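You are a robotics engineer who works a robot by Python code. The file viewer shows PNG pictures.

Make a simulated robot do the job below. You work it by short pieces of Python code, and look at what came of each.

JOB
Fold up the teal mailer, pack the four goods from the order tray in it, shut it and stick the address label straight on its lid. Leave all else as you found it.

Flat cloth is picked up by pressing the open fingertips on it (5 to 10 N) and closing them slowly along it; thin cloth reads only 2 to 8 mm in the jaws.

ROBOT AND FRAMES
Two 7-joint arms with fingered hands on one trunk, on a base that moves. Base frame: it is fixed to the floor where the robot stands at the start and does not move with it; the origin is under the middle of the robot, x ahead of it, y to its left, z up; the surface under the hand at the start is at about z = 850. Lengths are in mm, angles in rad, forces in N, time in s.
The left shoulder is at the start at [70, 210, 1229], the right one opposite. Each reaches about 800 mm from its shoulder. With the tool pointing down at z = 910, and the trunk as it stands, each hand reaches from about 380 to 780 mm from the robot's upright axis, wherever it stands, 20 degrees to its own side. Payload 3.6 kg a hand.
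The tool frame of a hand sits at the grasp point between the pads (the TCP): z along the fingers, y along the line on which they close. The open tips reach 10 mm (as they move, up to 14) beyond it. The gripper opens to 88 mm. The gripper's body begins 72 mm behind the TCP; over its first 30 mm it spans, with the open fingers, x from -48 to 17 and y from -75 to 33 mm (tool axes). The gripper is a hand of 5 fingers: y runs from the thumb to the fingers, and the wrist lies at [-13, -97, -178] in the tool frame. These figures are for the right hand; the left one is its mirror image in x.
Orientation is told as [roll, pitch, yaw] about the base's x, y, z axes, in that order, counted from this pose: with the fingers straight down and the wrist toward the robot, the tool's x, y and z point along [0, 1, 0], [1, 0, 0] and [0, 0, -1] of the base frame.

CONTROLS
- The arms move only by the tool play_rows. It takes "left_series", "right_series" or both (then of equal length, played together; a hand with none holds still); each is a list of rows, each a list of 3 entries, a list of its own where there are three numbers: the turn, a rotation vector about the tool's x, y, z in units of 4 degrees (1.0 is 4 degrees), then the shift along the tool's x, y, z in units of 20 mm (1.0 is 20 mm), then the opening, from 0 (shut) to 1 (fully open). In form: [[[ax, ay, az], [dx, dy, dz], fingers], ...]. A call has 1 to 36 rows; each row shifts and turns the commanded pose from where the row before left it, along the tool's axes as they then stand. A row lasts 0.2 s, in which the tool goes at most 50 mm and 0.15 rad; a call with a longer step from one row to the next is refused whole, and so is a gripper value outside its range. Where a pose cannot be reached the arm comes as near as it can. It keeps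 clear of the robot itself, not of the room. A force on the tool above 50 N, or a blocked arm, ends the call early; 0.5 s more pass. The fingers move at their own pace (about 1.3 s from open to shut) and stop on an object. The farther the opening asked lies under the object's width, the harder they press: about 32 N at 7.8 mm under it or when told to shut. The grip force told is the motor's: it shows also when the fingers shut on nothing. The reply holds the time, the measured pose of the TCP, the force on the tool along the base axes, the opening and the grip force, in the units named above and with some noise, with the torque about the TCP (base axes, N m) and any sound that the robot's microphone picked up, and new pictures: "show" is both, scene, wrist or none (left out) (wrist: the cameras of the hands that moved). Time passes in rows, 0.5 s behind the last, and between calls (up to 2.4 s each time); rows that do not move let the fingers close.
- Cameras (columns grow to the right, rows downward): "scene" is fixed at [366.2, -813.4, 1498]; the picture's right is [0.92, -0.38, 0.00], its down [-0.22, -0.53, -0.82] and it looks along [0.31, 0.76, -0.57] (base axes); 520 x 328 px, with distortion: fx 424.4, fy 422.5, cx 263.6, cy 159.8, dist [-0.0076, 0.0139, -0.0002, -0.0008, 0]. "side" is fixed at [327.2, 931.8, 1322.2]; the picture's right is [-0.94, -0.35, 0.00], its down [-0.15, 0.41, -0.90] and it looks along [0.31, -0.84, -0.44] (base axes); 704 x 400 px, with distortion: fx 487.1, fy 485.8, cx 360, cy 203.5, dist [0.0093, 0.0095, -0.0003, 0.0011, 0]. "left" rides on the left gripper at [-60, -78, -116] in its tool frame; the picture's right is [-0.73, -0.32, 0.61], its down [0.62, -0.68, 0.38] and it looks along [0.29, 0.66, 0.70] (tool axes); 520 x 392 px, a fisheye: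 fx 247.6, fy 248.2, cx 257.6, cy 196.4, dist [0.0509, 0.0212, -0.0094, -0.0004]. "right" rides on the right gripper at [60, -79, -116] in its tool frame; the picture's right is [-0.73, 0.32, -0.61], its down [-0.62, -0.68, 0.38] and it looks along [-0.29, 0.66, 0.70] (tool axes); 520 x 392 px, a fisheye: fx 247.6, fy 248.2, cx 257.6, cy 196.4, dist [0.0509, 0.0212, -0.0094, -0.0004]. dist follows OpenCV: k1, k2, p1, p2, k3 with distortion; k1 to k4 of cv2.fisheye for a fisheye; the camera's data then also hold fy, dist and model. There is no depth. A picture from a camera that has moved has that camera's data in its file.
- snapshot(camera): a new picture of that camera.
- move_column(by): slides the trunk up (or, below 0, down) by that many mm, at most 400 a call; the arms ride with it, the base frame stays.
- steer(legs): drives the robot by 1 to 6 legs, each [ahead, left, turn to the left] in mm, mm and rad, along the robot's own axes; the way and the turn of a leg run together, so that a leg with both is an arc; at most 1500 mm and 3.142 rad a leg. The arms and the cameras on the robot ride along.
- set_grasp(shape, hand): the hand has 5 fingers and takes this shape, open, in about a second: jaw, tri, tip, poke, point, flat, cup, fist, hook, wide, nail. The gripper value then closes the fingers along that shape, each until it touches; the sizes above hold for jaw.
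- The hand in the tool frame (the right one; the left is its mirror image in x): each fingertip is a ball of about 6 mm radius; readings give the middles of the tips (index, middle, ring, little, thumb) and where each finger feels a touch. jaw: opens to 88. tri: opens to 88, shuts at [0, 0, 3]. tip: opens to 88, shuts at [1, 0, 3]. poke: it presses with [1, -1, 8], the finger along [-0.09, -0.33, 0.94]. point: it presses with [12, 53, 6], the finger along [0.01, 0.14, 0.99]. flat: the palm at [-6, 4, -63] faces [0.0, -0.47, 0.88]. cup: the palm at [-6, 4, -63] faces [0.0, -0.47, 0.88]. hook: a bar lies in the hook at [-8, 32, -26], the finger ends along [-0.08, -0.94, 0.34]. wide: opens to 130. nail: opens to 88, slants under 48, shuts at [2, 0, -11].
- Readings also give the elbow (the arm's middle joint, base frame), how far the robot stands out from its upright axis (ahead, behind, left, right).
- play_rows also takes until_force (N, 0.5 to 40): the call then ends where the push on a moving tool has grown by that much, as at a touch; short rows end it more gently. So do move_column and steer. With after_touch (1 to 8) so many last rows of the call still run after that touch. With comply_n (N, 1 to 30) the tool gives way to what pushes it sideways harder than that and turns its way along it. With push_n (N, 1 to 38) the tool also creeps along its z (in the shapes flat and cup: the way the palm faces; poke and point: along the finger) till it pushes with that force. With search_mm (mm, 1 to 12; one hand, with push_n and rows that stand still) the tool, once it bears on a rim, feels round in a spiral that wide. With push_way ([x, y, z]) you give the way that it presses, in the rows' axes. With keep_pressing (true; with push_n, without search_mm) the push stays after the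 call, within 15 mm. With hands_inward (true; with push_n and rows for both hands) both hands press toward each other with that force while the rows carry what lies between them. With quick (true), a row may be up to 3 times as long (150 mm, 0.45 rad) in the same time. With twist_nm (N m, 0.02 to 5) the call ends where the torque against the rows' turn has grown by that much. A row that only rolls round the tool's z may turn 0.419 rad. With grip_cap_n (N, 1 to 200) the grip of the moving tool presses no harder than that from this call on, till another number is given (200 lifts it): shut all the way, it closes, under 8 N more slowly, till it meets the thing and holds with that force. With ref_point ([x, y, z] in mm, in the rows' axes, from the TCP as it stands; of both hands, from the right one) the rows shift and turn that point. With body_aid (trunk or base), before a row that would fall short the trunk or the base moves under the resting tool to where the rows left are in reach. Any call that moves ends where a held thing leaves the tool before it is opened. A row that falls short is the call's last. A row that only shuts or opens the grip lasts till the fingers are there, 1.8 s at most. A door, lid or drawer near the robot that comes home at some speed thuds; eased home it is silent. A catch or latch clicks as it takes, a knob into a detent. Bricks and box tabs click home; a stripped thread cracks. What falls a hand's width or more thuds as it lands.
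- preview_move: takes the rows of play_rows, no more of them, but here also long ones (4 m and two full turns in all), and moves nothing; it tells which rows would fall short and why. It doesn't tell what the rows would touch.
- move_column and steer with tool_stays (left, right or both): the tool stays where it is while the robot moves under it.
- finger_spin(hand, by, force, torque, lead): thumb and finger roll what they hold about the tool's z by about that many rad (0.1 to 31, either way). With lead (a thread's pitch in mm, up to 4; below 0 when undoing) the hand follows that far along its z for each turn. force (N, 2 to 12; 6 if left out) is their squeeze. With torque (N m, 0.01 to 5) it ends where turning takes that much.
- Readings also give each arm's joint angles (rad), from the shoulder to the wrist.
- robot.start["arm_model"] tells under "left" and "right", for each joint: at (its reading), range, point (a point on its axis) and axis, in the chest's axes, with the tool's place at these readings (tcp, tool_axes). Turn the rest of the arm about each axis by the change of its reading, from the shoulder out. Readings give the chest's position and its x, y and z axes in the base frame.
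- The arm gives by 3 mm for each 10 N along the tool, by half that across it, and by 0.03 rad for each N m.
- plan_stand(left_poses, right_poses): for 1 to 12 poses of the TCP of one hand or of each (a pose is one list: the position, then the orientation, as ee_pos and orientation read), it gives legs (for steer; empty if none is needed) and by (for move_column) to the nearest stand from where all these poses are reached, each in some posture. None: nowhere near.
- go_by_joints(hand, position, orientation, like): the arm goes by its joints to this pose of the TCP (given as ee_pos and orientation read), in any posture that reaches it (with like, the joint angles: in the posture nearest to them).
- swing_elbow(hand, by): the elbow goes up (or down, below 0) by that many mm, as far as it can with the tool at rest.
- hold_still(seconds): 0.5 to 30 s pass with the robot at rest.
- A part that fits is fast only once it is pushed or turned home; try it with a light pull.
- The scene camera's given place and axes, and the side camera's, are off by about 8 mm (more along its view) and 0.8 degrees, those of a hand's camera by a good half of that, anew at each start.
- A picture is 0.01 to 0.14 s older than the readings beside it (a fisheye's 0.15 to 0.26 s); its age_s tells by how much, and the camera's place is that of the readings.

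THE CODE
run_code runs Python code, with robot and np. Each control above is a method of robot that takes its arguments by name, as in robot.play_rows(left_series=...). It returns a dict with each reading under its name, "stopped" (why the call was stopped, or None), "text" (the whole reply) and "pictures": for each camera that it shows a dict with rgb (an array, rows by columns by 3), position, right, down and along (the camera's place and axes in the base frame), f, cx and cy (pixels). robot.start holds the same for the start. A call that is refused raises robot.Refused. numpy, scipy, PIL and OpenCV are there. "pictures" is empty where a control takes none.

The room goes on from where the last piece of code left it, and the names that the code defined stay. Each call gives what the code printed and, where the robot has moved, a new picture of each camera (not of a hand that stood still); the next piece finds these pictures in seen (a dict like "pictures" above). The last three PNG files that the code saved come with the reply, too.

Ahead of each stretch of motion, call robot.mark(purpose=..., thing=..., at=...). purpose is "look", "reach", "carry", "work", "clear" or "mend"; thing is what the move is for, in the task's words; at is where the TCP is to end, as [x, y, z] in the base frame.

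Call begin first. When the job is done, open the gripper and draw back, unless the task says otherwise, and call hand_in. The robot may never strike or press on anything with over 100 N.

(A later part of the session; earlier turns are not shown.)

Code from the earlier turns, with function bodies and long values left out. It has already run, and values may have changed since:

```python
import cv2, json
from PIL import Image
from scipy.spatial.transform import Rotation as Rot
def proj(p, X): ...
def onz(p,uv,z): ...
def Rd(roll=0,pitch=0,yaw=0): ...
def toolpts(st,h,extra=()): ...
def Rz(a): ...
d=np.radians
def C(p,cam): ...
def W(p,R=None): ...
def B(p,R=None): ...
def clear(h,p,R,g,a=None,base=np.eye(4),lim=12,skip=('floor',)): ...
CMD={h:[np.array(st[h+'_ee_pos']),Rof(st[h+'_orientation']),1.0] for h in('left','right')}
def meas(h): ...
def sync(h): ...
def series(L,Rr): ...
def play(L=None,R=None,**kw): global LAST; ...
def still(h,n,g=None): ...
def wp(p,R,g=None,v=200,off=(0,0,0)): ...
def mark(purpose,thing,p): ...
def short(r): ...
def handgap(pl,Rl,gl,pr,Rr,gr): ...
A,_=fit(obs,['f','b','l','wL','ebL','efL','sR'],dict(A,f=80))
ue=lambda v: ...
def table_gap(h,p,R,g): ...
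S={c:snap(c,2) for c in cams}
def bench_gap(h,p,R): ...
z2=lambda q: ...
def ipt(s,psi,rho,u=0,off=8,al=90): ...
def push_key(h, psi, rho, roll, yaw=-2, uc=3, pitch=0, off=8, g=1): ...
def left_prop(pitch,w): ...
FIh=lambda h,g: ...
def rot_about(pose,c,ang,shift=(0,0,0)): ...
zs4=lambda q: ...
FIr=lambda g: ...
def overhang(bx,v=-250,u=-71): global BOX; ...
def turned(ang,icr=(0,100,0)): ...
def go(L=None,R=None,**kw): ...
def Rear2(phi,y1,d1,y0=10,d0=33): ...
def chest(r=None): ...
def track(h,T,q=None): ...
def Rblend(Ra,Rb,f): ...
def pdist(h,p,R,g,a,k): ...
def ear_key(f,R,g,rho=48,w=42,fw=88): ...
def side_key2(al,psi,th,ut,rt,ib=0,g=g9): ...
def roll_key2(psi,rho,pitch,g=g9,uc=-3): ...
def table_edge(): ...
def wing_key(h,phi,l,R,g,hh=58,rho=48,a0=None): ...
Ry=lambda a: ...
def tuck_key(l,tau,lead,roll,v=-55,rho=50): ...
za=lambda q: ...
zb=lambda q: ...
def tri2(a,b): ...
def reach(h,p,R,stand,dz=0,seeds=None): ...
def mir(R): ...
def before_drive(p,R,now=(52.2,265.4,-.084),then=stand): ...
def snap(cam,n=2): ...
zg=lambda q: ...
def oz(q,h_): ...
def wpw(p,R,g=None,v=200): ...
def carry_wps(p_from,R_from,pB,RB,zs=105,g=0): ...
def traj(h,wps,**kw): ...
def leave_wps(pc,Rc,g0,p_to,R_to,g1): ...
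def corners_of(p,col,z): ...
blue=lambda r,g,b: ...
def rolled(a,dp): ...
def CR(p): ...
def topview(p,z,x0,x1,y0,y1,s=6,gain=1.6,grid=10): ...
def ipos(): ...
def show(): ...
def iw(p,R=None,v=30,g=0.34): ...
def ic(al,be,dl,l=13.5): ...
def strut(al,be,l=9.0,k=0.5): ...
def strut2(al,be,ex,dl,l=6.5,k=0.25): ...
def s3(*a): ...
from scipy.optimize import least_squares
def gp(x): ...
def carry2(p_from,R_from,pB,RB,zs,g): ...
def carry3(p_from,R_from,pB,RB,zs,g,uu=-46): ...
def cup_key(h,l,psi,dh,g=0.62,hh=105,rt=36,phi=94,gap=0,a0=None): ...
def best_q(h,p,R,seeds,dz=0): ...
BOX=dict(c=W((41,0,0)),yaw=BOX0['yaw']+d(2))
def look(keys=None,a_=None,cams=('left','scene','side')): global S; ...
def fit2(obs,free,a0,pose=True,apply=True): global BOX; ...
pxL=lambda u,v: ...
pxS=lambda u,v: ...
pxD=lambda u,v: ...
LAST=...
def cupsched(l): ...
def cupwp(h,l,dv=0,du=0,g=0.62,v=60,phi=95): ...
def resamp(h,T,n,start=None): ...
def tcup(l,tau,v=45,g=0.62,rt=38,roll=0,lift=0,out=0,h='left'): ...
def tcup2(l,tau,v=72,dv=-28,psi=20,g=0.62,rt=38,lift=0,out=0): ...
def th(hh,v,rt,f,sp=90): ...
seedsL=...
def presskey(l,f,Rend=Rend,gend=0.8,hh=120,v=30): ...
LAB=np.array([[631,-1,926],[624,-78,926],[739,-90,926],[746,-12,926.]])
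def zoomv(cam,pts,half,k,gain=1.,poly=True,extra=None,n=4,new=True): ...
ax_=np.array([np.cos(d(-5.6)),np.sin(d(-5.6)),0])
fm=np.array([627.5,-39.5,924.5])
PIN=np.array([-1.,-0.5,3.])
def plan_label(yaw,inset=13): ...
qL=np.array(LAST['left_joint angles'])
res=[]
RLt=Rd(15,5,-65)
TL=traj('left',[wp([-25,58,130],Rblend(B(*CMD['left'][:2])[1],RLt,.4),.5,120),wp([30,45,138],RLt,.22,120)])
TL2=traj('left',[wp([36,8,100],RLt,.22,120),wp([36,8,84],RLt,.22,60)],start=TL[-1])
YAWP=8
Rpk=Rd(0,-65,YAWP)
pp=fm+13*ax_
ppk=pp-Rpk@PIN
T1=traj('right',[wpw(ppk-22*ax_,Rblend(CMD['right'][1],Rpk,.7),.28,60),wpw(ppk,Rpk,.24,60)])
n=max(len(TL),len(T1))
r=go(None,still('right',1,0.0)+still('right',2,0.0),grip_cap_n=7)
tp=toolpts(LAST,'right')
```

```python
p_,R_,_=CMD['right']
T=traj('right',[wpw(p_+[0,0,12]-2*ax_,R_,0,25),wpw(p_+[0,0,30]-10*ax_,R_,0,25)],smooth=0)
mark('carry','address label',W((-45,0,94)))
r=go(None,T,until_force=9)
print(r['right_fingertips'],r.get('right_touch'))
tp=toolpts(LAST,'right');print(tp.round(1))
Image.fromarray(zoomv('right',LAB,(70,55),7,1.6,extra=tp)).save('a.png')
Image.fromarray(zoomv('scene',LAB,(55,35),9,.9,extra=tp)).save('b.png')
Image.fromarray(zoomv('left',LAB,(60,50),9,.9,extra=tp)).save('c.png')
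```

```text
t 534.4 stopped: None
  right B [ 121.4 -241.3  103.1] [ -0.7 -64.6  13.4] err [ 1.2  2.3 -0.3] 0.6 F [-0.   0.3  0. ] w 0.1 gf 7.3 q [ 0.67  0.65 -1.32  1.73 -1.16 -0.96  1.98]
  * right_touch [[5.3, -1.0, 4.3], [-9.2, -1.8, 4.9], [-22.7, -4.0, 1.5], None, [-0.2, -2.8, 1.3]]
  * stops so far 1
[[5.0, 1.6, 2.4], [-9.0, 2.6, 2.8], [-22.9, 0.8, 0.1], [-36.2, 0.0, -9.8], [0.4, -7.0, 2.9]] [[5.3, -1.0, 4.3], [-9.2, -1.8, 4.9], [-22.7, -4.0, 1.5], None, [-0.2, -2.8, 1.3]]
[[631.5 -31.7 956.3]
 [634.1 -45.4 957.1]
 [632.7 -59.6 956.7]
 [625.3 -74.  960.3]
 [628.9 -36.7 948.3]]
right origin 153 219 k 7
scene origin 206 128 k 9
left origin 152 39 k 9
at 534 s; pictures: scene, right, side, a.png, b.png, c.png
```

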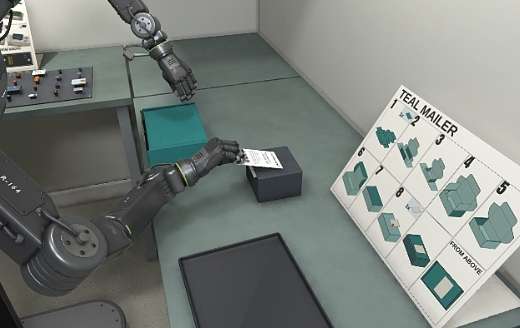

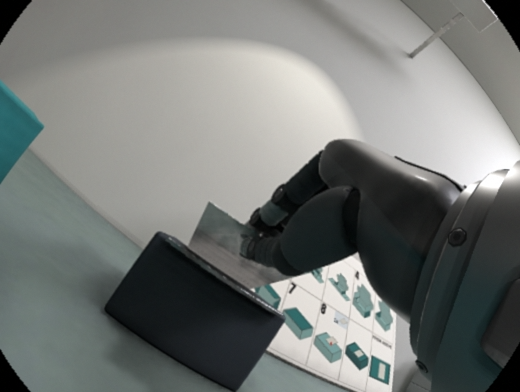

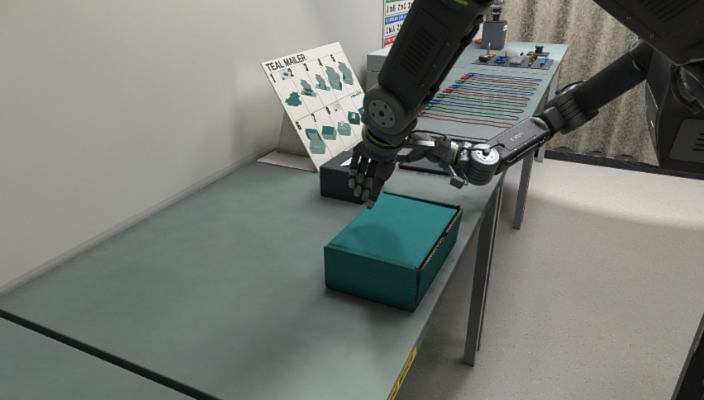

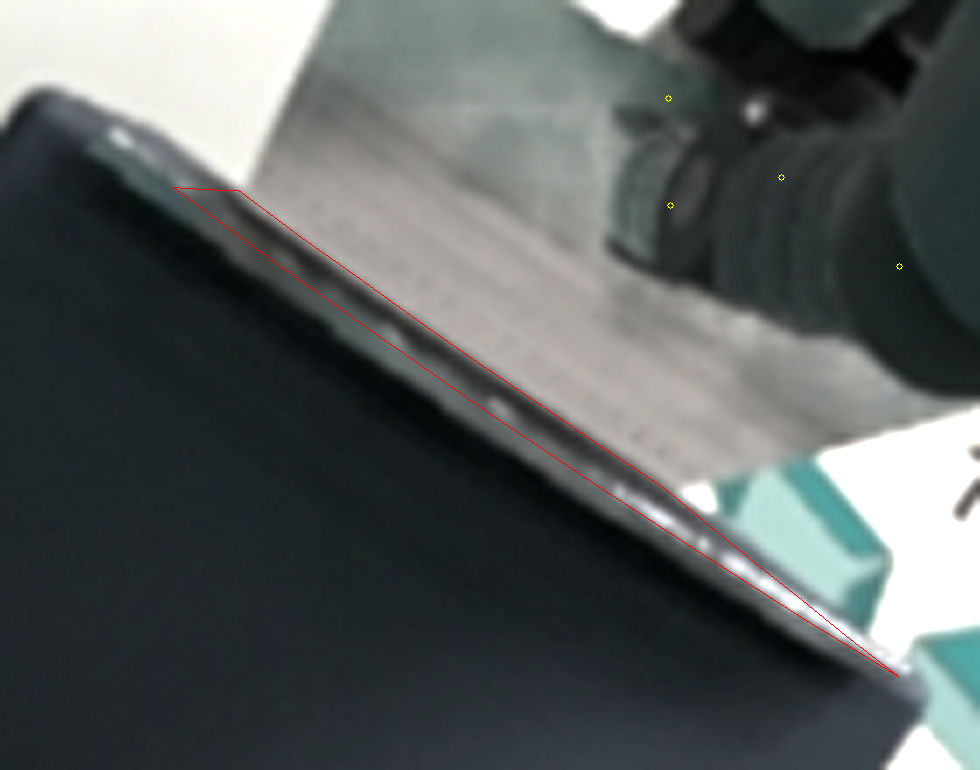

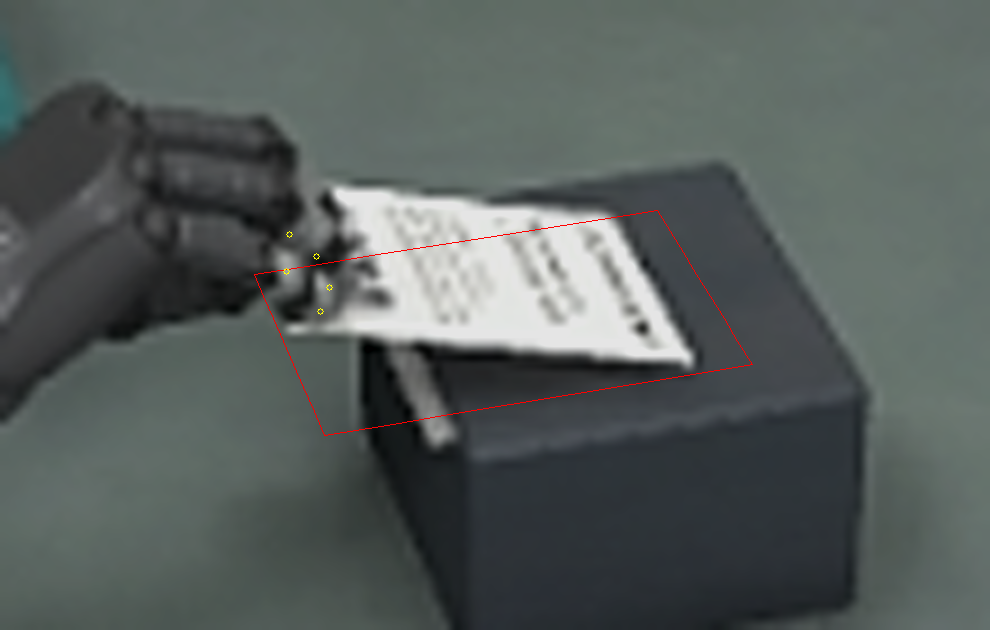

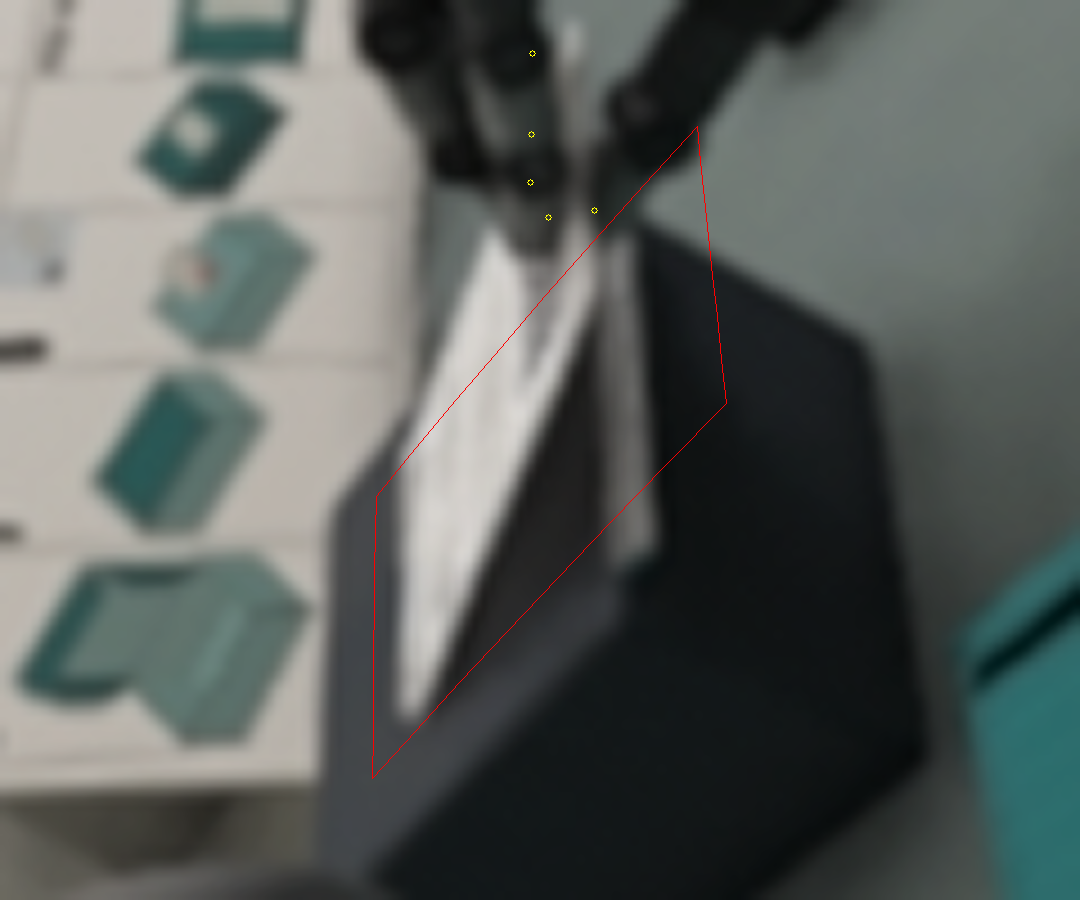

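```python
p_,R_,_=CMD['right']
Rp=Rz(BOX['yaw']-d(-5.6))@Rpk
ph=W((-37,0,146))-Rp@PIN
T=traj('right',[wpw(p_+[0,0,22]-5*ax_,R_,0,70),wpw(p_+[0,15,46]-30*ax_,R_,0,120),wpw(ph+[15,-50,5],Rp,0,170),wpw(ph,Rp,0,100)])
pl_,Rl_=B(*meas('left'))
print([handgap(pl_,Rl_,.22,*B(p,R),0.02)[2] for p,R,g in T])
r=go(None,T)
print(r['right_fingertips'],r.get('right_touch'))
for cam,nm in zip(('left','right','scene'),'abc'):
    S[cam]=snap(cam,4)
    im=S[cam]['rgb']
    if cam=='scene': im=cv2.resize(im[60:190,110:240],None,fx=8,fy=8,interpolation=cv2.INTER_CUBIC)
    else: im=cv2.resize(im,None,fx=2,fy=2,interpolation=cv2.INTER_CUBIC)
    Image.fromarray(im).save(nm+'.png')
```

```text
[225, 222, 217, 211, 192, 163, 135, 108, 83, 63, 52, 48, 50, 51]
t 537.8 stopped: None
  right B [-39.    1.6 148.3] [  0.1 -64.7  13.5] err [0.6 1.2 0.6] 0.3 F [-0.6 -0.2  0.2] w 0.1 gf 6.6 q [ 0.36 -0.02 -1.33  1.73 -1.33 -1.17  1.38]
  * right_touch [[4.8, -1.0, 2.8], [-8.5, -3.6, 2.8], [-23.1, -3.5, -0.2], None, [-0.7, -2.0, 2.5]]
  * stops so far 1
[[5.1, 2.6, 4.1], [-8.7, 1.8, 3.3], [-22.9, 0.8, 0.1], [-36.2, 0.0, -9.8], [0.4, -7.0, 2.9]] [[4.8, -1.0, 2.8], [-8.5, -3.6, 2.8], [-23.1, -3.5, -0.2], None, [-0.7, -2.0, 2.5]]
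at 538 s; pictures: scene, right, side, a.png, b.png, c.png
```

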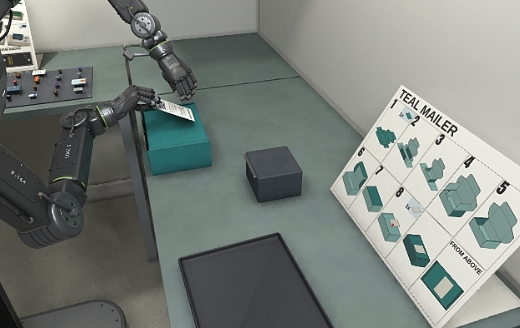

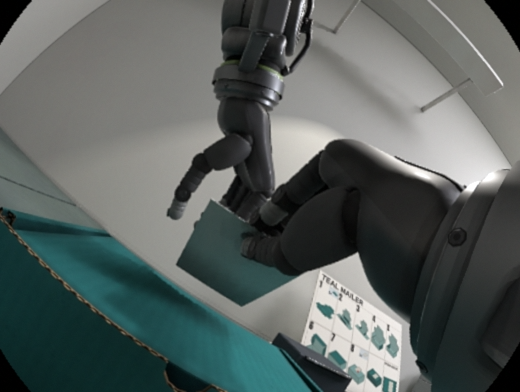

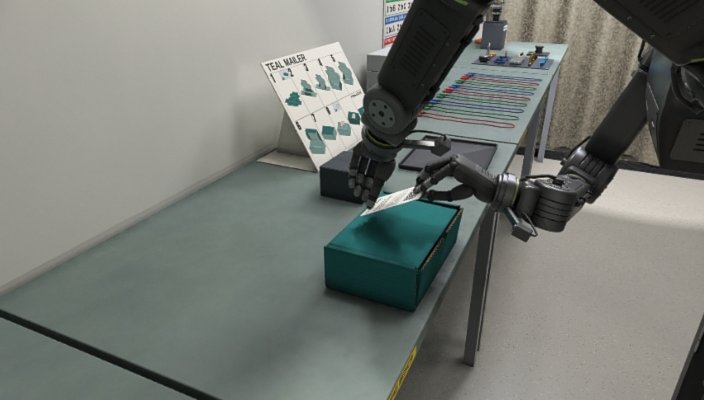

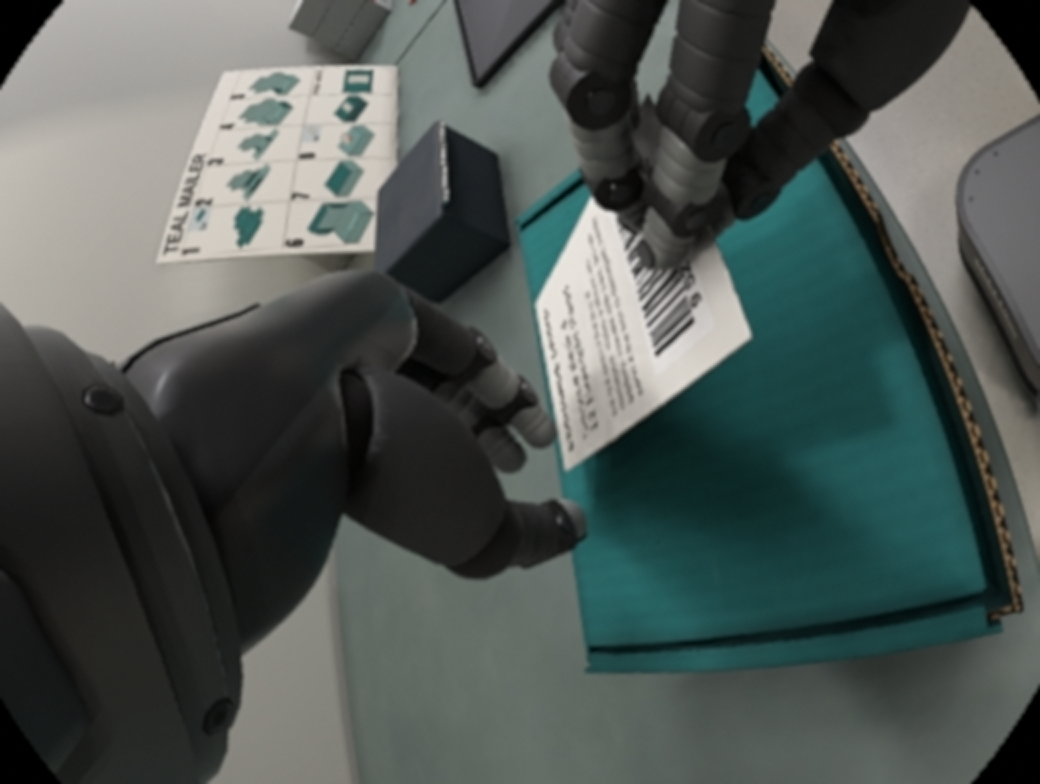

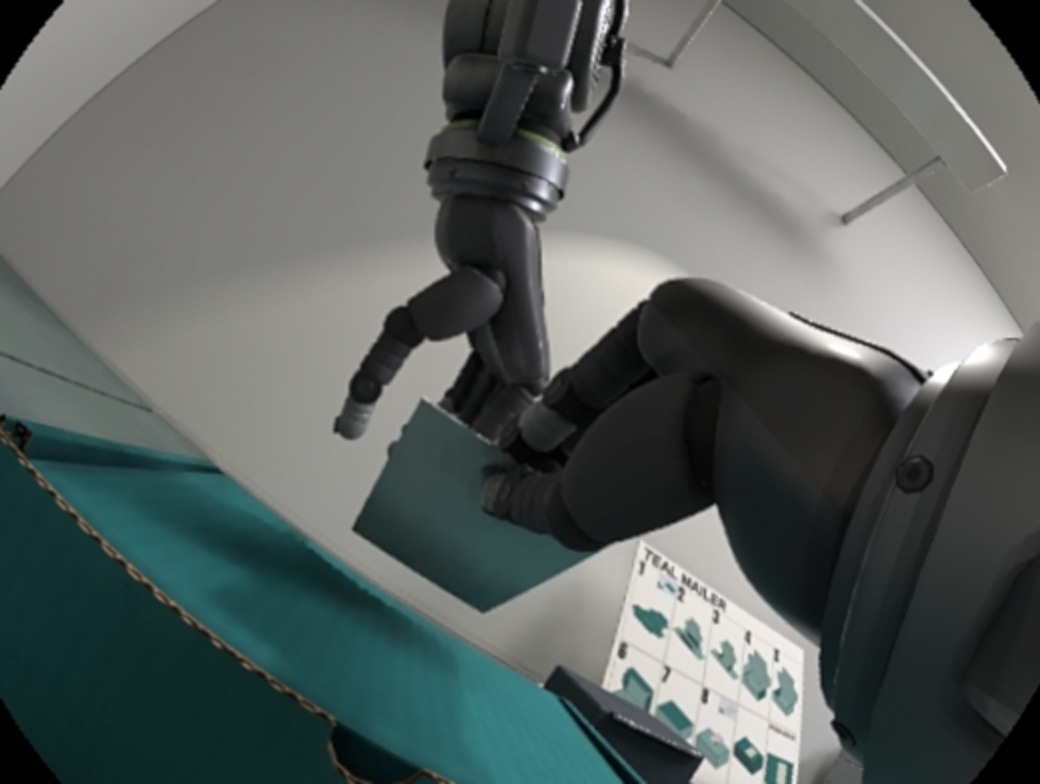

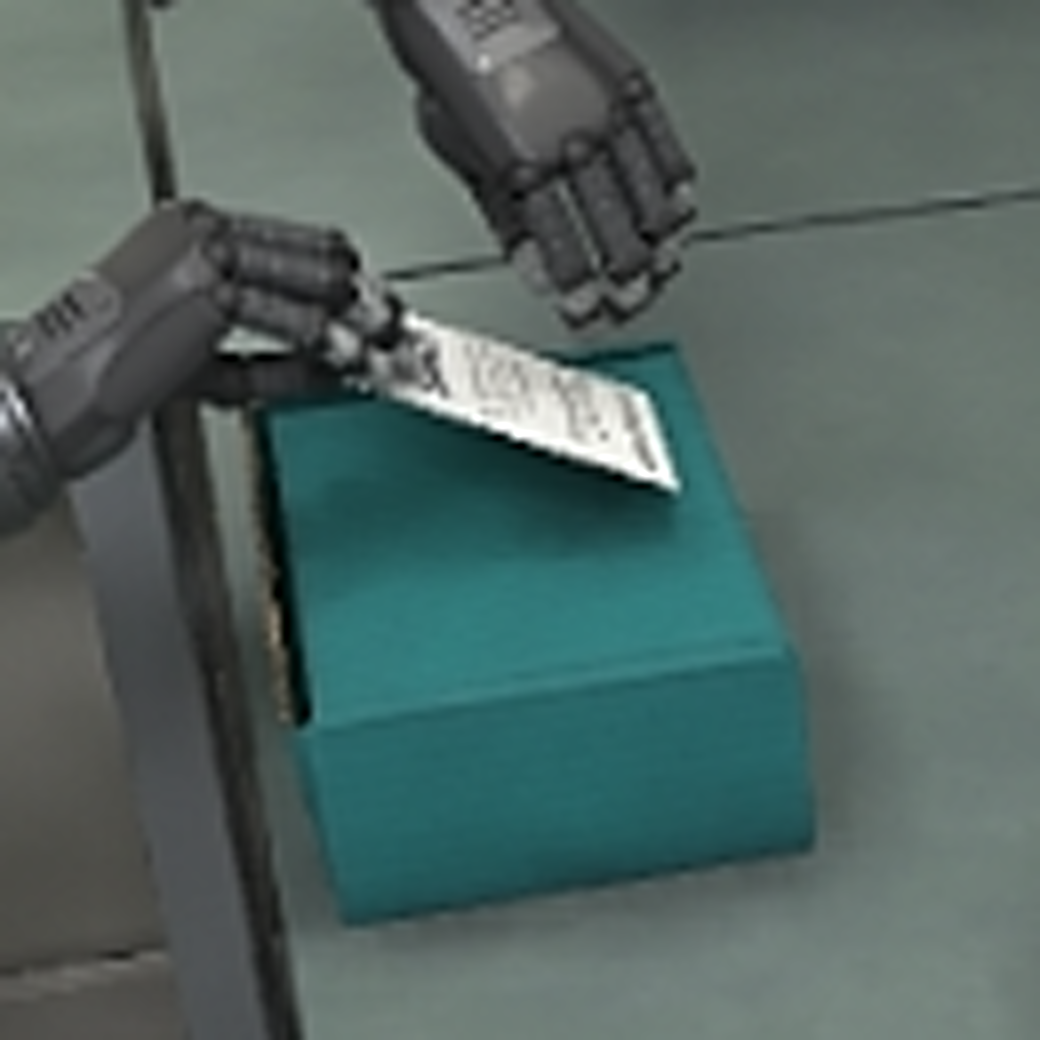

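```python
LC={'FL':(-58,39),'FR':(-58,-39),'BR':(58,-39),'BL':(58,39)}
def fitlab(obs,x0,size=False):
    cs={c:(CR(S[c]) if c=='right' else C(S[c],c)) for c in set(o[0] for o in obs)}
    def pts(x):
        R=Rot.from_euler('xyz',x[3:6],degrees=True).as_matrix();sc=np.array([x[6],x[7]]) if size else np.ones(2)
        return {k:x[:3]+R@np.r_[np.array(v)*sc,0] for k,v in LC.items()},R
    def f(x):
        P,_=pts(x);r=[]
        for c,k,uv in obs:
            X=W(P[k]);p=cs[c];r+=list((proj(p,X)[0]-uv)*np.linalg.norm(X-p['position'])/p['f']*(1 if c in('left','right') else .4))
        return np.array(r)
    x0=np.r_[x0,1,1] if size else np.array(x0,float)
    def J(x): return np.stack([(f(x+e*.01)-f(x-e*.01))/.02 for e in np.eye(len(x))],1)
    s_=least_squares(f,x0,jac=J);P,R=pts(s_.x)
    print(s_.x.round(2),s_.fun.reshape(-1,2).round(1).tolist());print({k:v.round(1).tolist() for k,v in P.items()})
    # in-plane angle once laid flat by the shortest rotation
    n=R[:,2];a=np.cross(n,[0,0,1.]);Q=Rot.from_rotvec(a/max(np.linalg.norm(a),1e-9)*np.arccos(n[2])).as_matrix()@R
    print('tilt',np.degrees(np.arccos(n[2])).round(1),'downhill dir',np.degrees(np.arctan2(n[1],n[0])).round(1),'flat yaw',np.degrees(np.arctan2(Q[1,0],Q[0,0])).round(2))
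    return s_.x,P,R
h2=lambda u,v:(np.array([u,v])+.5)/2-.5
s8=lambda u,v:(np.array([u,v])+.5)/8-.5+[110,60]
oL=[('left','FL',h2(752,336)),('left','BL',h2(567,470)),('left','BR',h2(536,304))]
oR=[('right','FL',h2(422,398)),('right','BL',h2(353,528)),('right','BR',h2(485,611))]
oS=[('scene','BL',s8(643,390)),('scene','BR',s8(680,492))]
x0=[4,0,126,5,24,0]
fitlab(oL+oR+oS,x0,True);xl,PL,RLab=fitlab(oL+oR+oS,x0)
pl_=C(S['left'],'left')
for nm,uv in(('lidBL',(590,648)),('lidBR',(522,230)),('lidFL',(985,592)),('lid back mid',(556,440)),('left edge mid',(800,633))):
    print(nm,B(onz(pl_,np.array([h2(*uv)]),931)).round(1))
im=topview(pl_,931,430,640,80,350,s=4,gain=1.5,grid=10);Image.fromarray(im).save('a.png')
```

```text
[  2.27  -0.3  123.47  -1.85  27.83  -0.76   0.97   0.97] [[0.1, 0.2], [-0.0, -0.1], [-0.2, -0.2], [0.3, 0.1], [-0.1, -0.4], [-0.3, 0.2], [0.2, 0.9], [-0.2, -0.4]]
{'FL': [-47.5, 38.1, 148.6], 'FR': [-47.3, -37.4, 150.8], 'BR': [52.0, -38.7, 98.3], 'BL': [51.9, 36.8, 96.2]}
tilt 27.9 downhill dir 3.2 flat yaw -0.3
[  2.62  -1.05 123.38  -1.78  27.86  -0.56] [[1.2, -0.2], [-0.6, 1.0], [-1.2, -0.6], [0.5, -1.0], [-1.0, -0.1], [0.4, 1.5], [1.0, 1.0], [0.8, 0.2]]
{'FL': [-48.8, 38.4, 149.4], 'FR': [-48.5, -39.5, 151.6], 'BR': [54.1, -40.5, 97.3], 'BL': [53.7, 37.4, 95.2]}
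tilt 27.9 downhill dir 3.3 flat yaw -0.12
lidBL [[ 69.5 109.8  78.2]]
lidBR [[  70.  -103.7   78.2]]
lidFL [[-76.6 108.   78.2]]
lid back mid [[70.9 17.2 78.2]]
left edge mid [[-19.2 109.9  78.2]]
at 538 s; pictures: a.png
```

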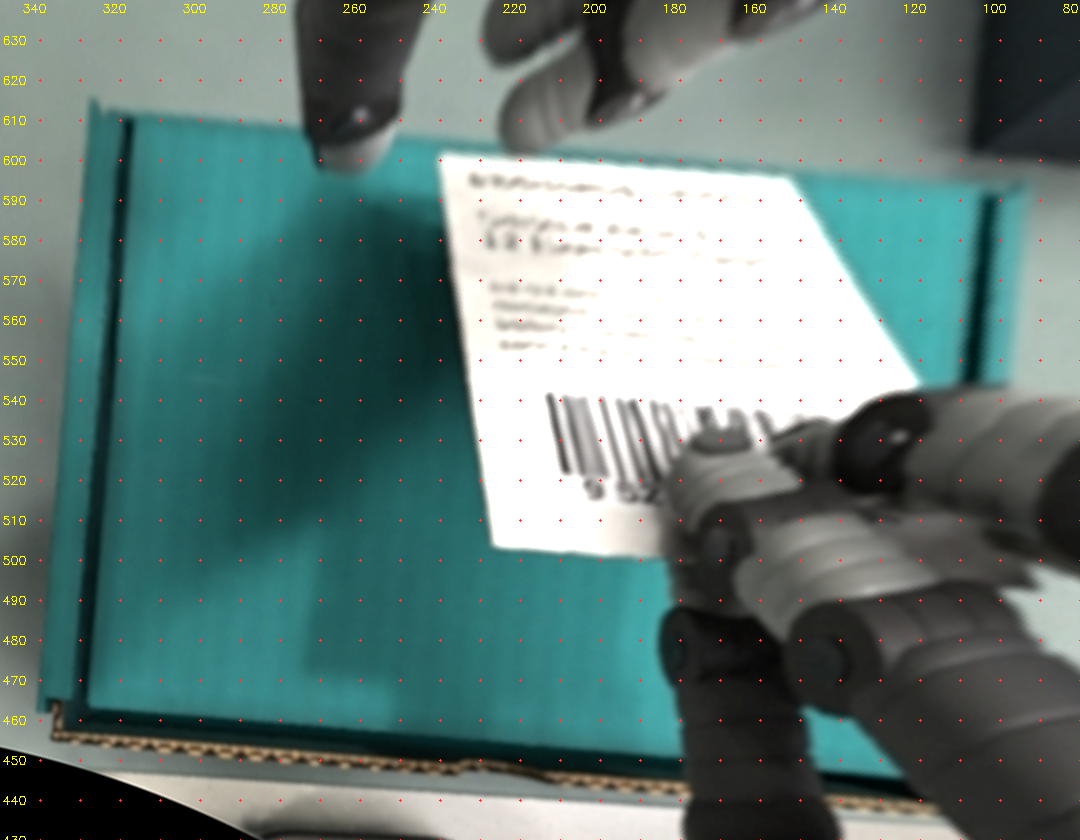

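```python
pLc,RLc=B(*CMD['left'][:2])
def tackpose(R,g,at):
    tips=np.array([[-5,6+43.5*g,2.5],[9,6+43.5*g,3],[23,6+43.5*g,0],[0,-7-43*g,2]])@R.T
    lo=tips[tips[:,2].argmin()];return np.array(at,float)-lo,(tips-lo).round(1)
for o in[(15,5,-65),(20,0,-70),(20,5,-55),(10,5,-50),(25,0,-60),(25,5,-80),(30,5,-70)]:
    R=Rd(*o);p,tt=tackpose(R,.22,[40,4,85]);T=traj('left',[wp(p+[0,8,22],R,.22,80),wp(p+[0,0,-3],R,.22,50)])
    t=robot.preview_move(**series(T,None))['text'].split('\n')[0]
    print(o,p.round(1),tt.tolist(),t[:260],best_q('left',p,R,[np.array(LAST['left_joint angles'])])[0])
```

```text
(15, 5, -65) [37.4 19.5 90.1] [[0.0, 0.0, 0.0], [12.5, 5.5, 3.1], [24.3, 10.4, 9.6], [-9.2, 30.8, 4.6]] every row is in reach -0.03
(20, 0, -70) [38.3 19.9 89.1] [[0.0, 0.0, 0.0], [12.5, 4.6, 4.3], [23.9, 8.7, 11.9], [-6.7, 31.6, 2.2]] every row is in reach 0.1
(20, 5, -55) [34.5 18.6 90.4] [[0.0, 0.0, 0.0], [11.1, 7.3, 4.3], [21.4, 13.7, 11.9], [-14.5, 28.6, 5.0]] left hand would fall short: row 1, 2, 3, 6 (row 1: joint 2 at its end (1 is at the shoulder); short by 4.0 mm and 0.017 rad; another posture of the arm reaches the last pose; with body_aid the robot looks for a place from which the rows are in reach) 0.06
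(10, 5, -50) [33.7 18.5 89.7] [[0.0, 0.0, 0.0], [10.7, 8.8, 1.9], [21.2, 17.0, 7.3], [-16.7, 27.5, 4.1]] left hand would fall short: row 3, 5 (row 3: joint 2, 7 at its end (1 is at the shoulder); short by 15.0 mm and 0.105 rad; another posture of the arm reaches the last pose; with body_aid the robot looks for a place from which the rows are in reach) 0.06
(25, 0, -60) [35.2 19.2 89.4] [[0.0, 0.0, 0.0], [11.2, 6.4, 5.5], [21.1, 12.2, 14.1], [-12.3, 29.9, 2.6]] left hand would fall short: row 2, 3, 6 (row 2: joint 2 at its end (1 is at the shoulder); short by 13.0 mm and 0.087 rad; another posture of the arm reaches the last pose; with body_aid the robot looks for a place from which the rows are in reach) 0.06
(25, 5, -80) [40.8 19.5 90.7] [[0.0, 0.0, 0.0], [12.8, 1.8, 5.4], [24.2, 3.0, 14.0], [-1.2, 32.0, 5.3]] every row is in reach 0.07
(30, 5, -70) [37.7 19.2 91. ] [[0.0, 0.0, 0.0], [11.8, 3.7, 6.5], [22.1, 6.5, 16.1], [-7.0, 31.1, 5.7]] left hand would fall short: row 3, 4, 5 (row 3: joint 1, 7 at its end (1 is at the shoulder); short by 14.0 mm and 0.105 rad; another posture of the arm reaches the last pose; with body_aid the robot looks for a place from which the rows are in reach) 0.07
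at 538 s; pictures: scene, side
```

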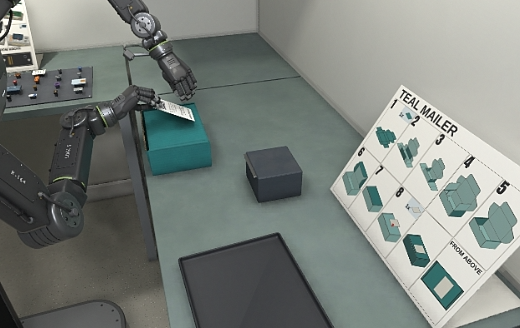

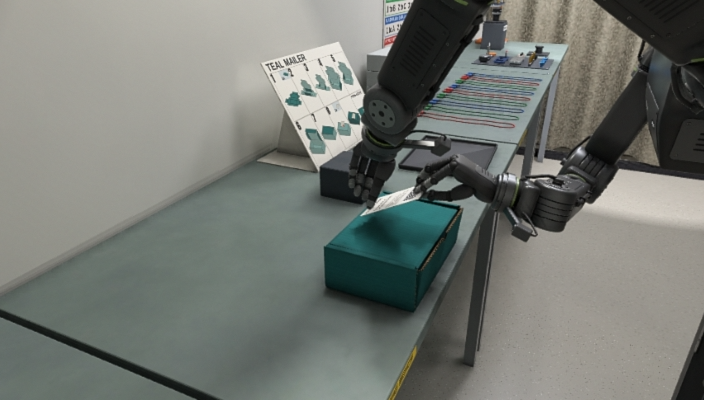

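```python
pRc,RRc=B(*CMD['right'][:2]);pm,Rm=B(*meas('right'))
Rpl=Rz(d(0.6))@RRc
pin0=pRc+RRc@PIN;print(pin0.round(1))
far=np.array([52,-1,97.2])-(pm-pRc)*0.5
Lr=np.hypot(*(far-pin0)[[0,2]]);h0=pin0[2]-far[2];print(Lr,h0)
vT=pin0[1]+2.3
def pinat(h): return np.array([53-np.sqrt(Lr**2-h**2),vT,78+h])
wps=[wp(pinat(h0)+[0,0,6],Rpl,0,45,off=PIN)]+[wp(pinat(h),Rpl,0,30,off=PIN) for h in(h0,40,32,24,16.5)]
TR=traj('right',wps)
print([B(t[0]).round(1).tolist() for t in TR],clear('right',*B(*TR[-1][:2]),0.02,A,lim=15))
RLt=Rd(15,4,-76);ptk,tt=tackpose(RLt,.22,[40,2,85]);print(ptk,tt)
TL=resamp('left',traj('left',[wp(ptk+[0,8,32],RLt,.22,50),wp(ptk+[0,0,14],RLt,.22,30)]),len(TR))
TL2=traj('left',[wp(ptk+[0,0,-4],RLt,.22,20)],start=TL[-1],smooth=0)
pv=robot.preview_move(**series(TL+TL2,TR));print(pv['text'].split('\n')[0])
if 'every row' in pv['text']:
    mark('carry','address label',TR[-1][0])
    r=go(TL,TR,until_force=6)
    print(r['right_fingertips'],r.get('right_touch'))
    for cam,nm in zip(('left','right','side'),'abc'):
        S[cam]=snap(cam,4);im=S[cam]['rgb']
        if cam=='side': im=cv2.resize(im[140:290,300:500],None,fx=5,fy=5,interpolation=cv2.INTER_CUBIC)
        else: im=cv2.resize(im,None,fx=2,fy=2,interpolation=cv2.INTER_CUBIC)
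        Image.fromarray(im).save(nm+'.png')
```

```text
[-37.  -0. 146.]
101.36789952087317 49.08949566062982
[[-39.2, 1.2, 143.3], [-38.5, 2.4, 135.9], [-38.6, 2.6, 129.9], [-40.4, 2.7, 124.8], [-42.7, 2.7, 119.9], [-44.7, 2.7, 114.8], [-46.5, 2.7, 109.6], [-48.0, 2.7, 104.3], [-49.1, 2.7, 99.2], [-49.7, 2.7, 96.2]] {'front': ('thumb', 5.4), 'lid': ('thumb', 2.6), 'tuck': ('thumb', 4.1)}
[40.36 17.83 89.79] [[ 0.   0.   0. ]
 [13.3  3.1  3.1]
 [25.8  5.7  9.6]
 [-3.1 32.   4. ]]
every row is in reach
t 541.1 stopped: None
  left B [ 40.1  18.8 103. ] [ 14.3   4.2 -76.3] err [-0.2  1.  -0.8] 0.7 F [0.1 0.6 0.2] w 19.8 gf 0.1 q [-1.02  2.49  0.47  1.85 -0.65  0.22  1.96]
  right B [-49.2   5.2  97.1] [ -0.2 -64.9  14.3] err [0.5 2.6 0.9] 0.2 F [-0.6 -0.4  1. ] w 0.1 gf 6.9 q [ 0.33 -0.01 -1.38  1.59 -1.44 -1.18  1.55]
  * right_touch [[6.2, -0.1, 5.1], [-9.5, -1.6, 4.3], [-22.5, -2.5, 1.5], None, [0.3, -3.4, 0.5]]
  * stops so far 1
[[5.4, 3.0, 3.9], [-9.3, 3.4, 3.0], [-22.9, 0.8, 0.1], [-36.2, 0.0, -9.8], [0.4, -7.0, 2.9]] [[6.2, -0.1, 5.1], [-9.5, -1.6, 4.3], [-22.5, -2.5, 1.5], None, [0.3, -3.4, 0.5]]
at 541 s; pictures: scene, right, left, side, a.png, b.png, c.png
```

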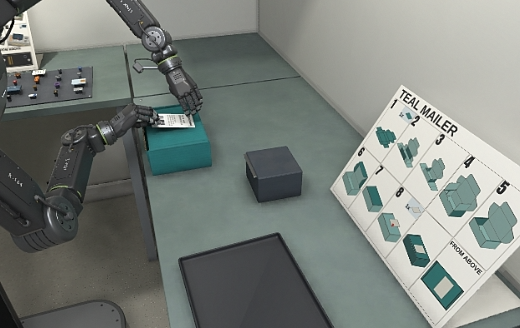

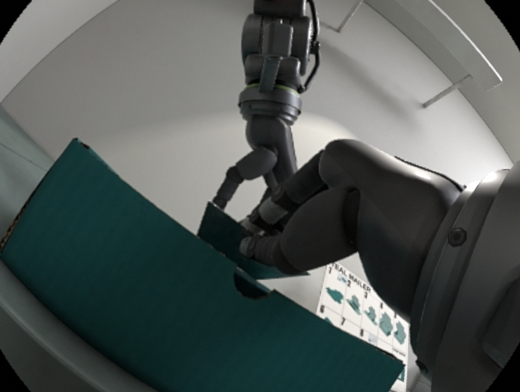

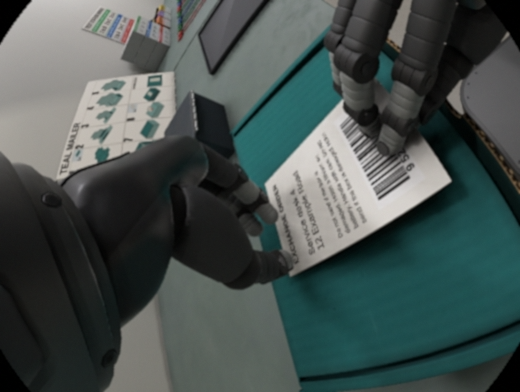

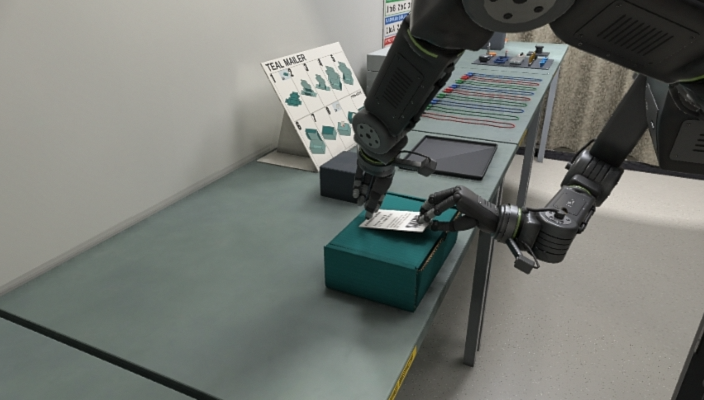

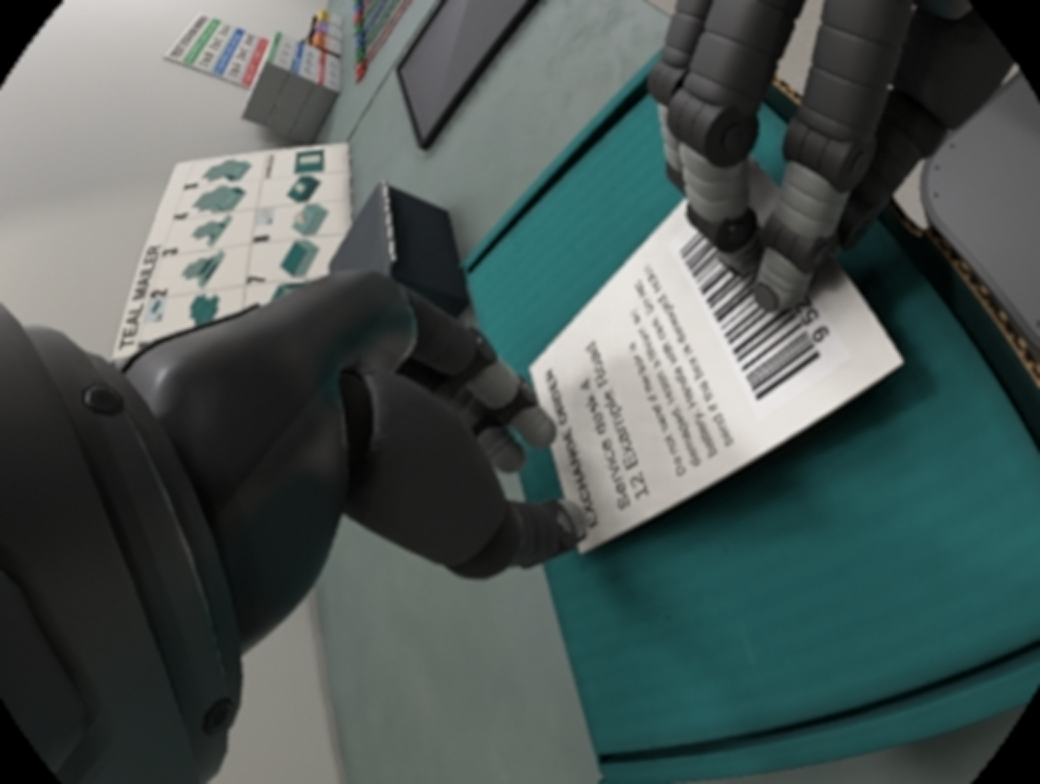

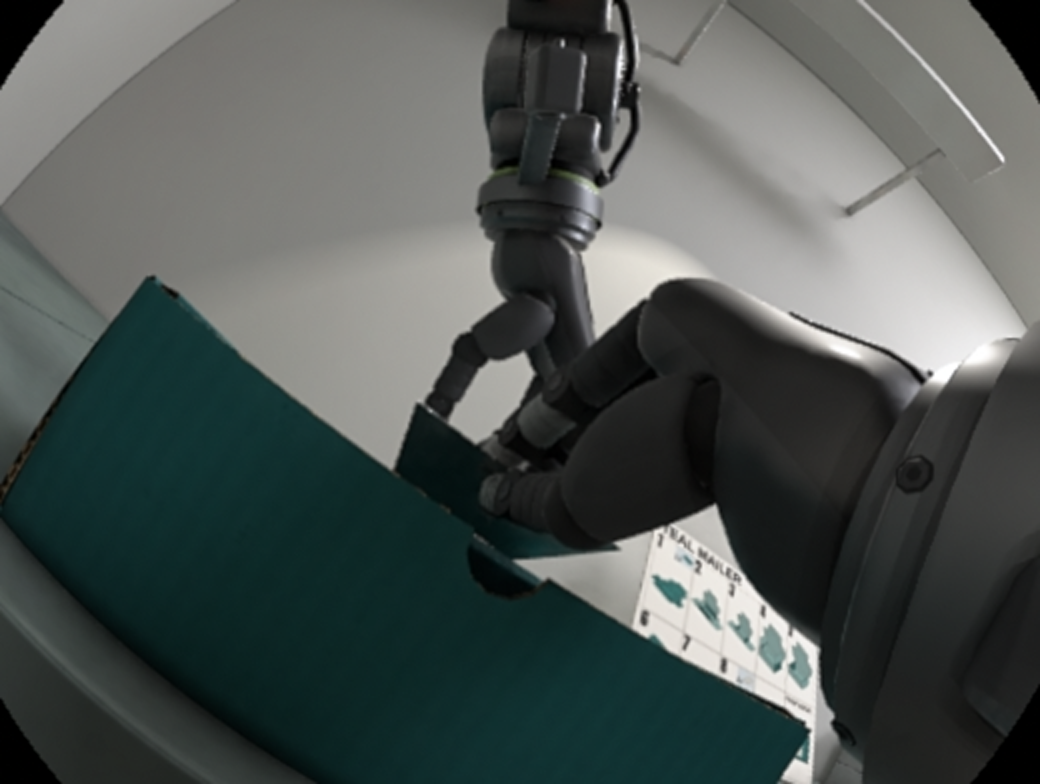

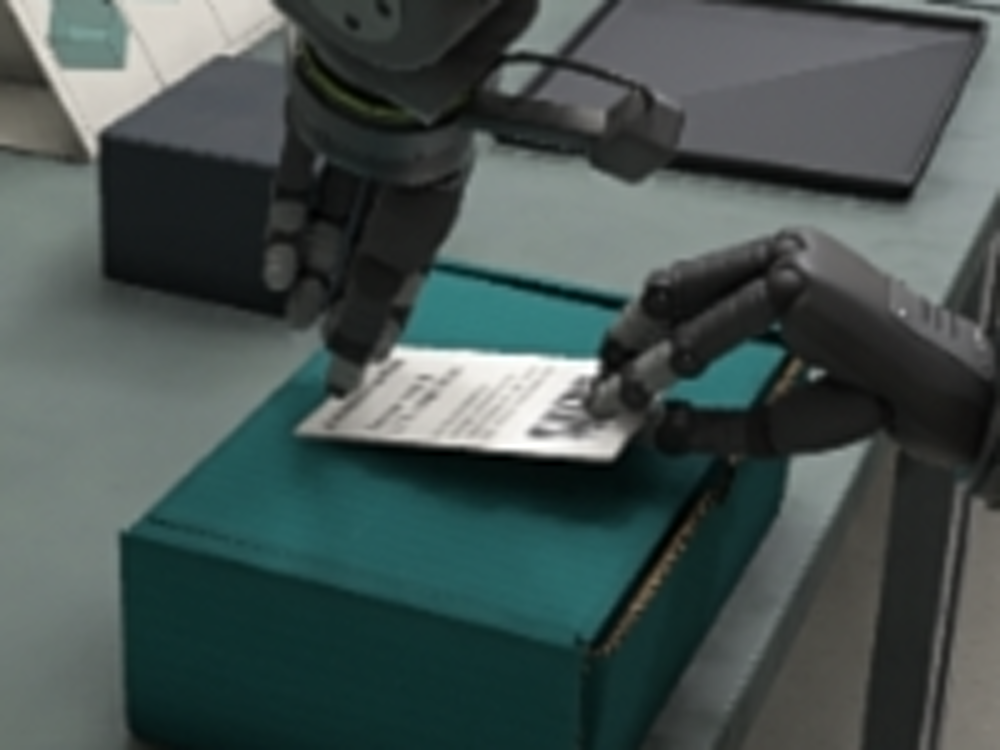

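```python
LC={'FL':(-56.25,37.75),'FR':(-56.25,-37.75),'BR':(56.25,-37.75),'BL':(56.25,37.75)}
sD=lambda u,v:(np.array([u,v])+.5)/5-.5+[300,140]
oL=[('left','FL',h2(903,362)),('left','BL',h2(582,554)),('left','BR',h2(529,371))]
oR=[('right','FL',h2(416,403)),('right','FR',h2(621,548))]
oD=[('side','BL',sD(294,434)),('side','FL',sD(611,460))]
xl,PL,RLab=fitlab(oL+oR+oD,[0,3,88,0,10,0])
pl_=C(S['left'],'left')
for nm,uv in(('lidBL',(598,757)),('lidBR',(470,272)),('lid left edge',(850,712)),('lid left edge',(1030,648)),('lid right edge',(645,91)),('back',(560,620))):
    print(nm,B(onz(pl_,np.array([h2(*uv)]),931)).round(1))
Image.fromarray(topview(pl_,931,430,640,80,350,s=4,gain=1.2,grid=10)).save('a.png')
```

```text
[-3.92  3.38 85.55  0.63  8.11  0.31] [[-0.4, -0.0], [0.4, 0.1], [-0.3, -0.3], [0.2, -0.4], [-0.5, 0.1], [0.4, 0.1], [0.2, 0.6]]
{'FL': [-59.7, 40.8, 93.9], 'FR': [-59.5, -34.7, 93.1], 'BR': [51.9, -34.1, 77.2], 'BL': [51.6, 41.4, 78.0]}
tilt 8.1 downhill dir -4.1 flat yaw 0.27
lidBL [[ 70.  109.2  78.2]]
lidBR [[  68.1 -104.2   78.2]]
lid left edge [[-14.6 108.   78.2]]
lid left edge [[-58.5 107.6  78.2]]
lid right edge [[ -49.  -101.8   78.2]]
back [[70.  59.9 78.2]]
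at 541 s; pictures: a.png
```

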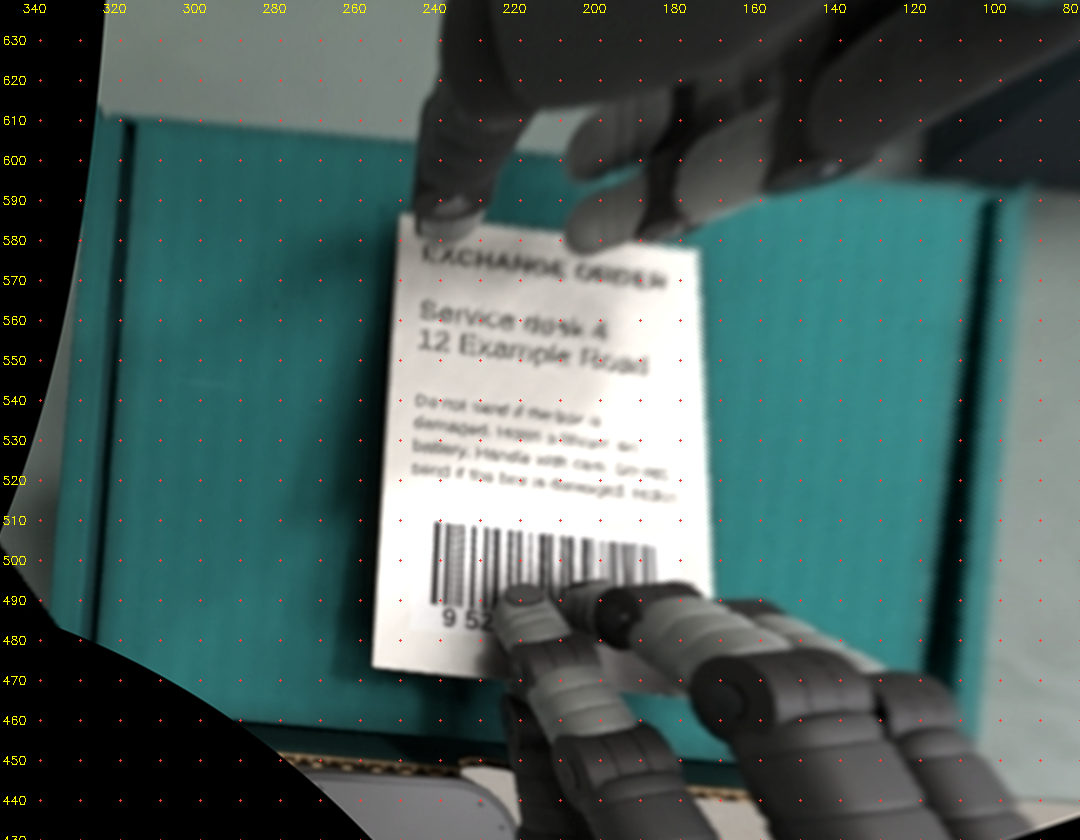

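```python
mark('work','address label',W(ptk))
r=go(TL2,None,until_force=3)
print(r.get('left_touch'))
if r['stopped']:
    sync('left')
    dn=CMD['left'][1].T@np.array([0,0,-1.])
    r=play(still('left',4),None,push_n=5,keep_pressing=True,push_way=[float(x) for x in dn])
    print(short(r)[:900])
for cam,nm in zip(('left','side'),'ac'):
    S[cam]=snap(cam,3);im=S[cam]['rgb']
    if cam=='side': im=cv2.resize(im[140:290,300:500],None,fx=5,fy=5,interpolation=cv2.INTER_CUBIC)
    else: im=cv2.resize(im,None,fx=2,fy=2,interpolation=cv2.INTER_CUBIC)
    Image.fromarray(im).save(nm+'.png')
```

```text
t 542.6 stopped: stopped in row 5 (left hand): the force on the tool changed by as much as was asked; the commanded pose now lies on the row's line, as far along as the tool got
  left B [39.7 17.8 91.7] [ 14.3   4.2 -76.3] err [-0.7 -0.1  5.9] 0.7 F [ 0.7 -0.1  1.1] w 19.8 gf 0.0 q [-1.05  2.49  0.47  1.83 -0.65  0.2   1.94]
  * left_touch [[-7.9, 16.6, 10.3], None, None, None, None]
  * right_touch [[6.1, -1.1, 4.5], [-8.8, -1.9, 4.2], [-23.7, -3.6, 0.5], None, [-0.2, -2.7, 0.4]]
  * stops so far 1
  * stopped in row 5 (left hand) the force on the tool changed by as much as was asked; the commanded pose now lies on the row's line, as far along as the tool got
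[[-7.9, 16.6, 10.3], None, None, None, None]
t 543.6 stopped: None
  left B [39.7 17.8 91.8] [ 14.3   4.1 -76.3] err [0.  0.  0.1] 0.1 F [ 0.9 -0.   3.3] w 19.5 gf 0.1 q [-1.05  2.49  0.47  1.84 -0.65  0.2   1.94]
  * left_mean force [0.19, 0.09, 3.84]
  * left_still pressing with 5
  * left_touch [[-7.7, 16.0, 8.9], None, None, None, None]
  * right_mean force [0.27, -0.31, -0.37]
  * right_touch [[4.6, -1.3, 4.8], [-10.4, -2.2, 4.0], [-22.6, -3.2, 2.2], None, [-0.3, -3.2, 0.7]]
  * stops so far 1
time_s: 543.6 | left_ee_pos: [571.5, 228.4, 944.6] | left_orientation: [0.25, 0.071, -1.423] | left_force: [0.9, -0.1, 3.3] | left_mean force: [0.19, 0.09, 3.84] | left_still pressing with: 5 | left_ft_torque: [-0.07, -0.02, 0.04] | left_grip_width: 19.5 | left_grasp_force: 0.1 | left_shape: jaw | left_touch: [[-7.7, 16.0, 8.9], -, -, -, -] | left_joint angles: [-1.049, 2.492, 0.475, 1.836, -0.648, 0.199, 1.939] | left_elbow: [367.4, 450.9, 1328.4] | right_ee_pos: [481.8, 224.0, 949.9] | right_orientation: [-0.003, -1.132, 0.159] | right_force: [-0.9, 0.5, 0.0] | right_mean force: [0.27, -0.31, -0.37] | right_ft_torque: [-0.06, -0.02, 0.01] | right_grip_width: 0.1 | right_grasp_force: 6.5 | right_shape: jaw | right_touch: [[4.6, -1.3, 4.8], [-10.4, -2.2, 4.0], [-22.6, -3.2, 2.2], -, [-0.3, -3.2, 0.7]] | right_joint angles: [0.326, -0.014, -1.384, 1.595, -1.436, -1.178, 1.552] | right_elb
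at 544 s; pictures: scene, left, side, a.png, c.png
```

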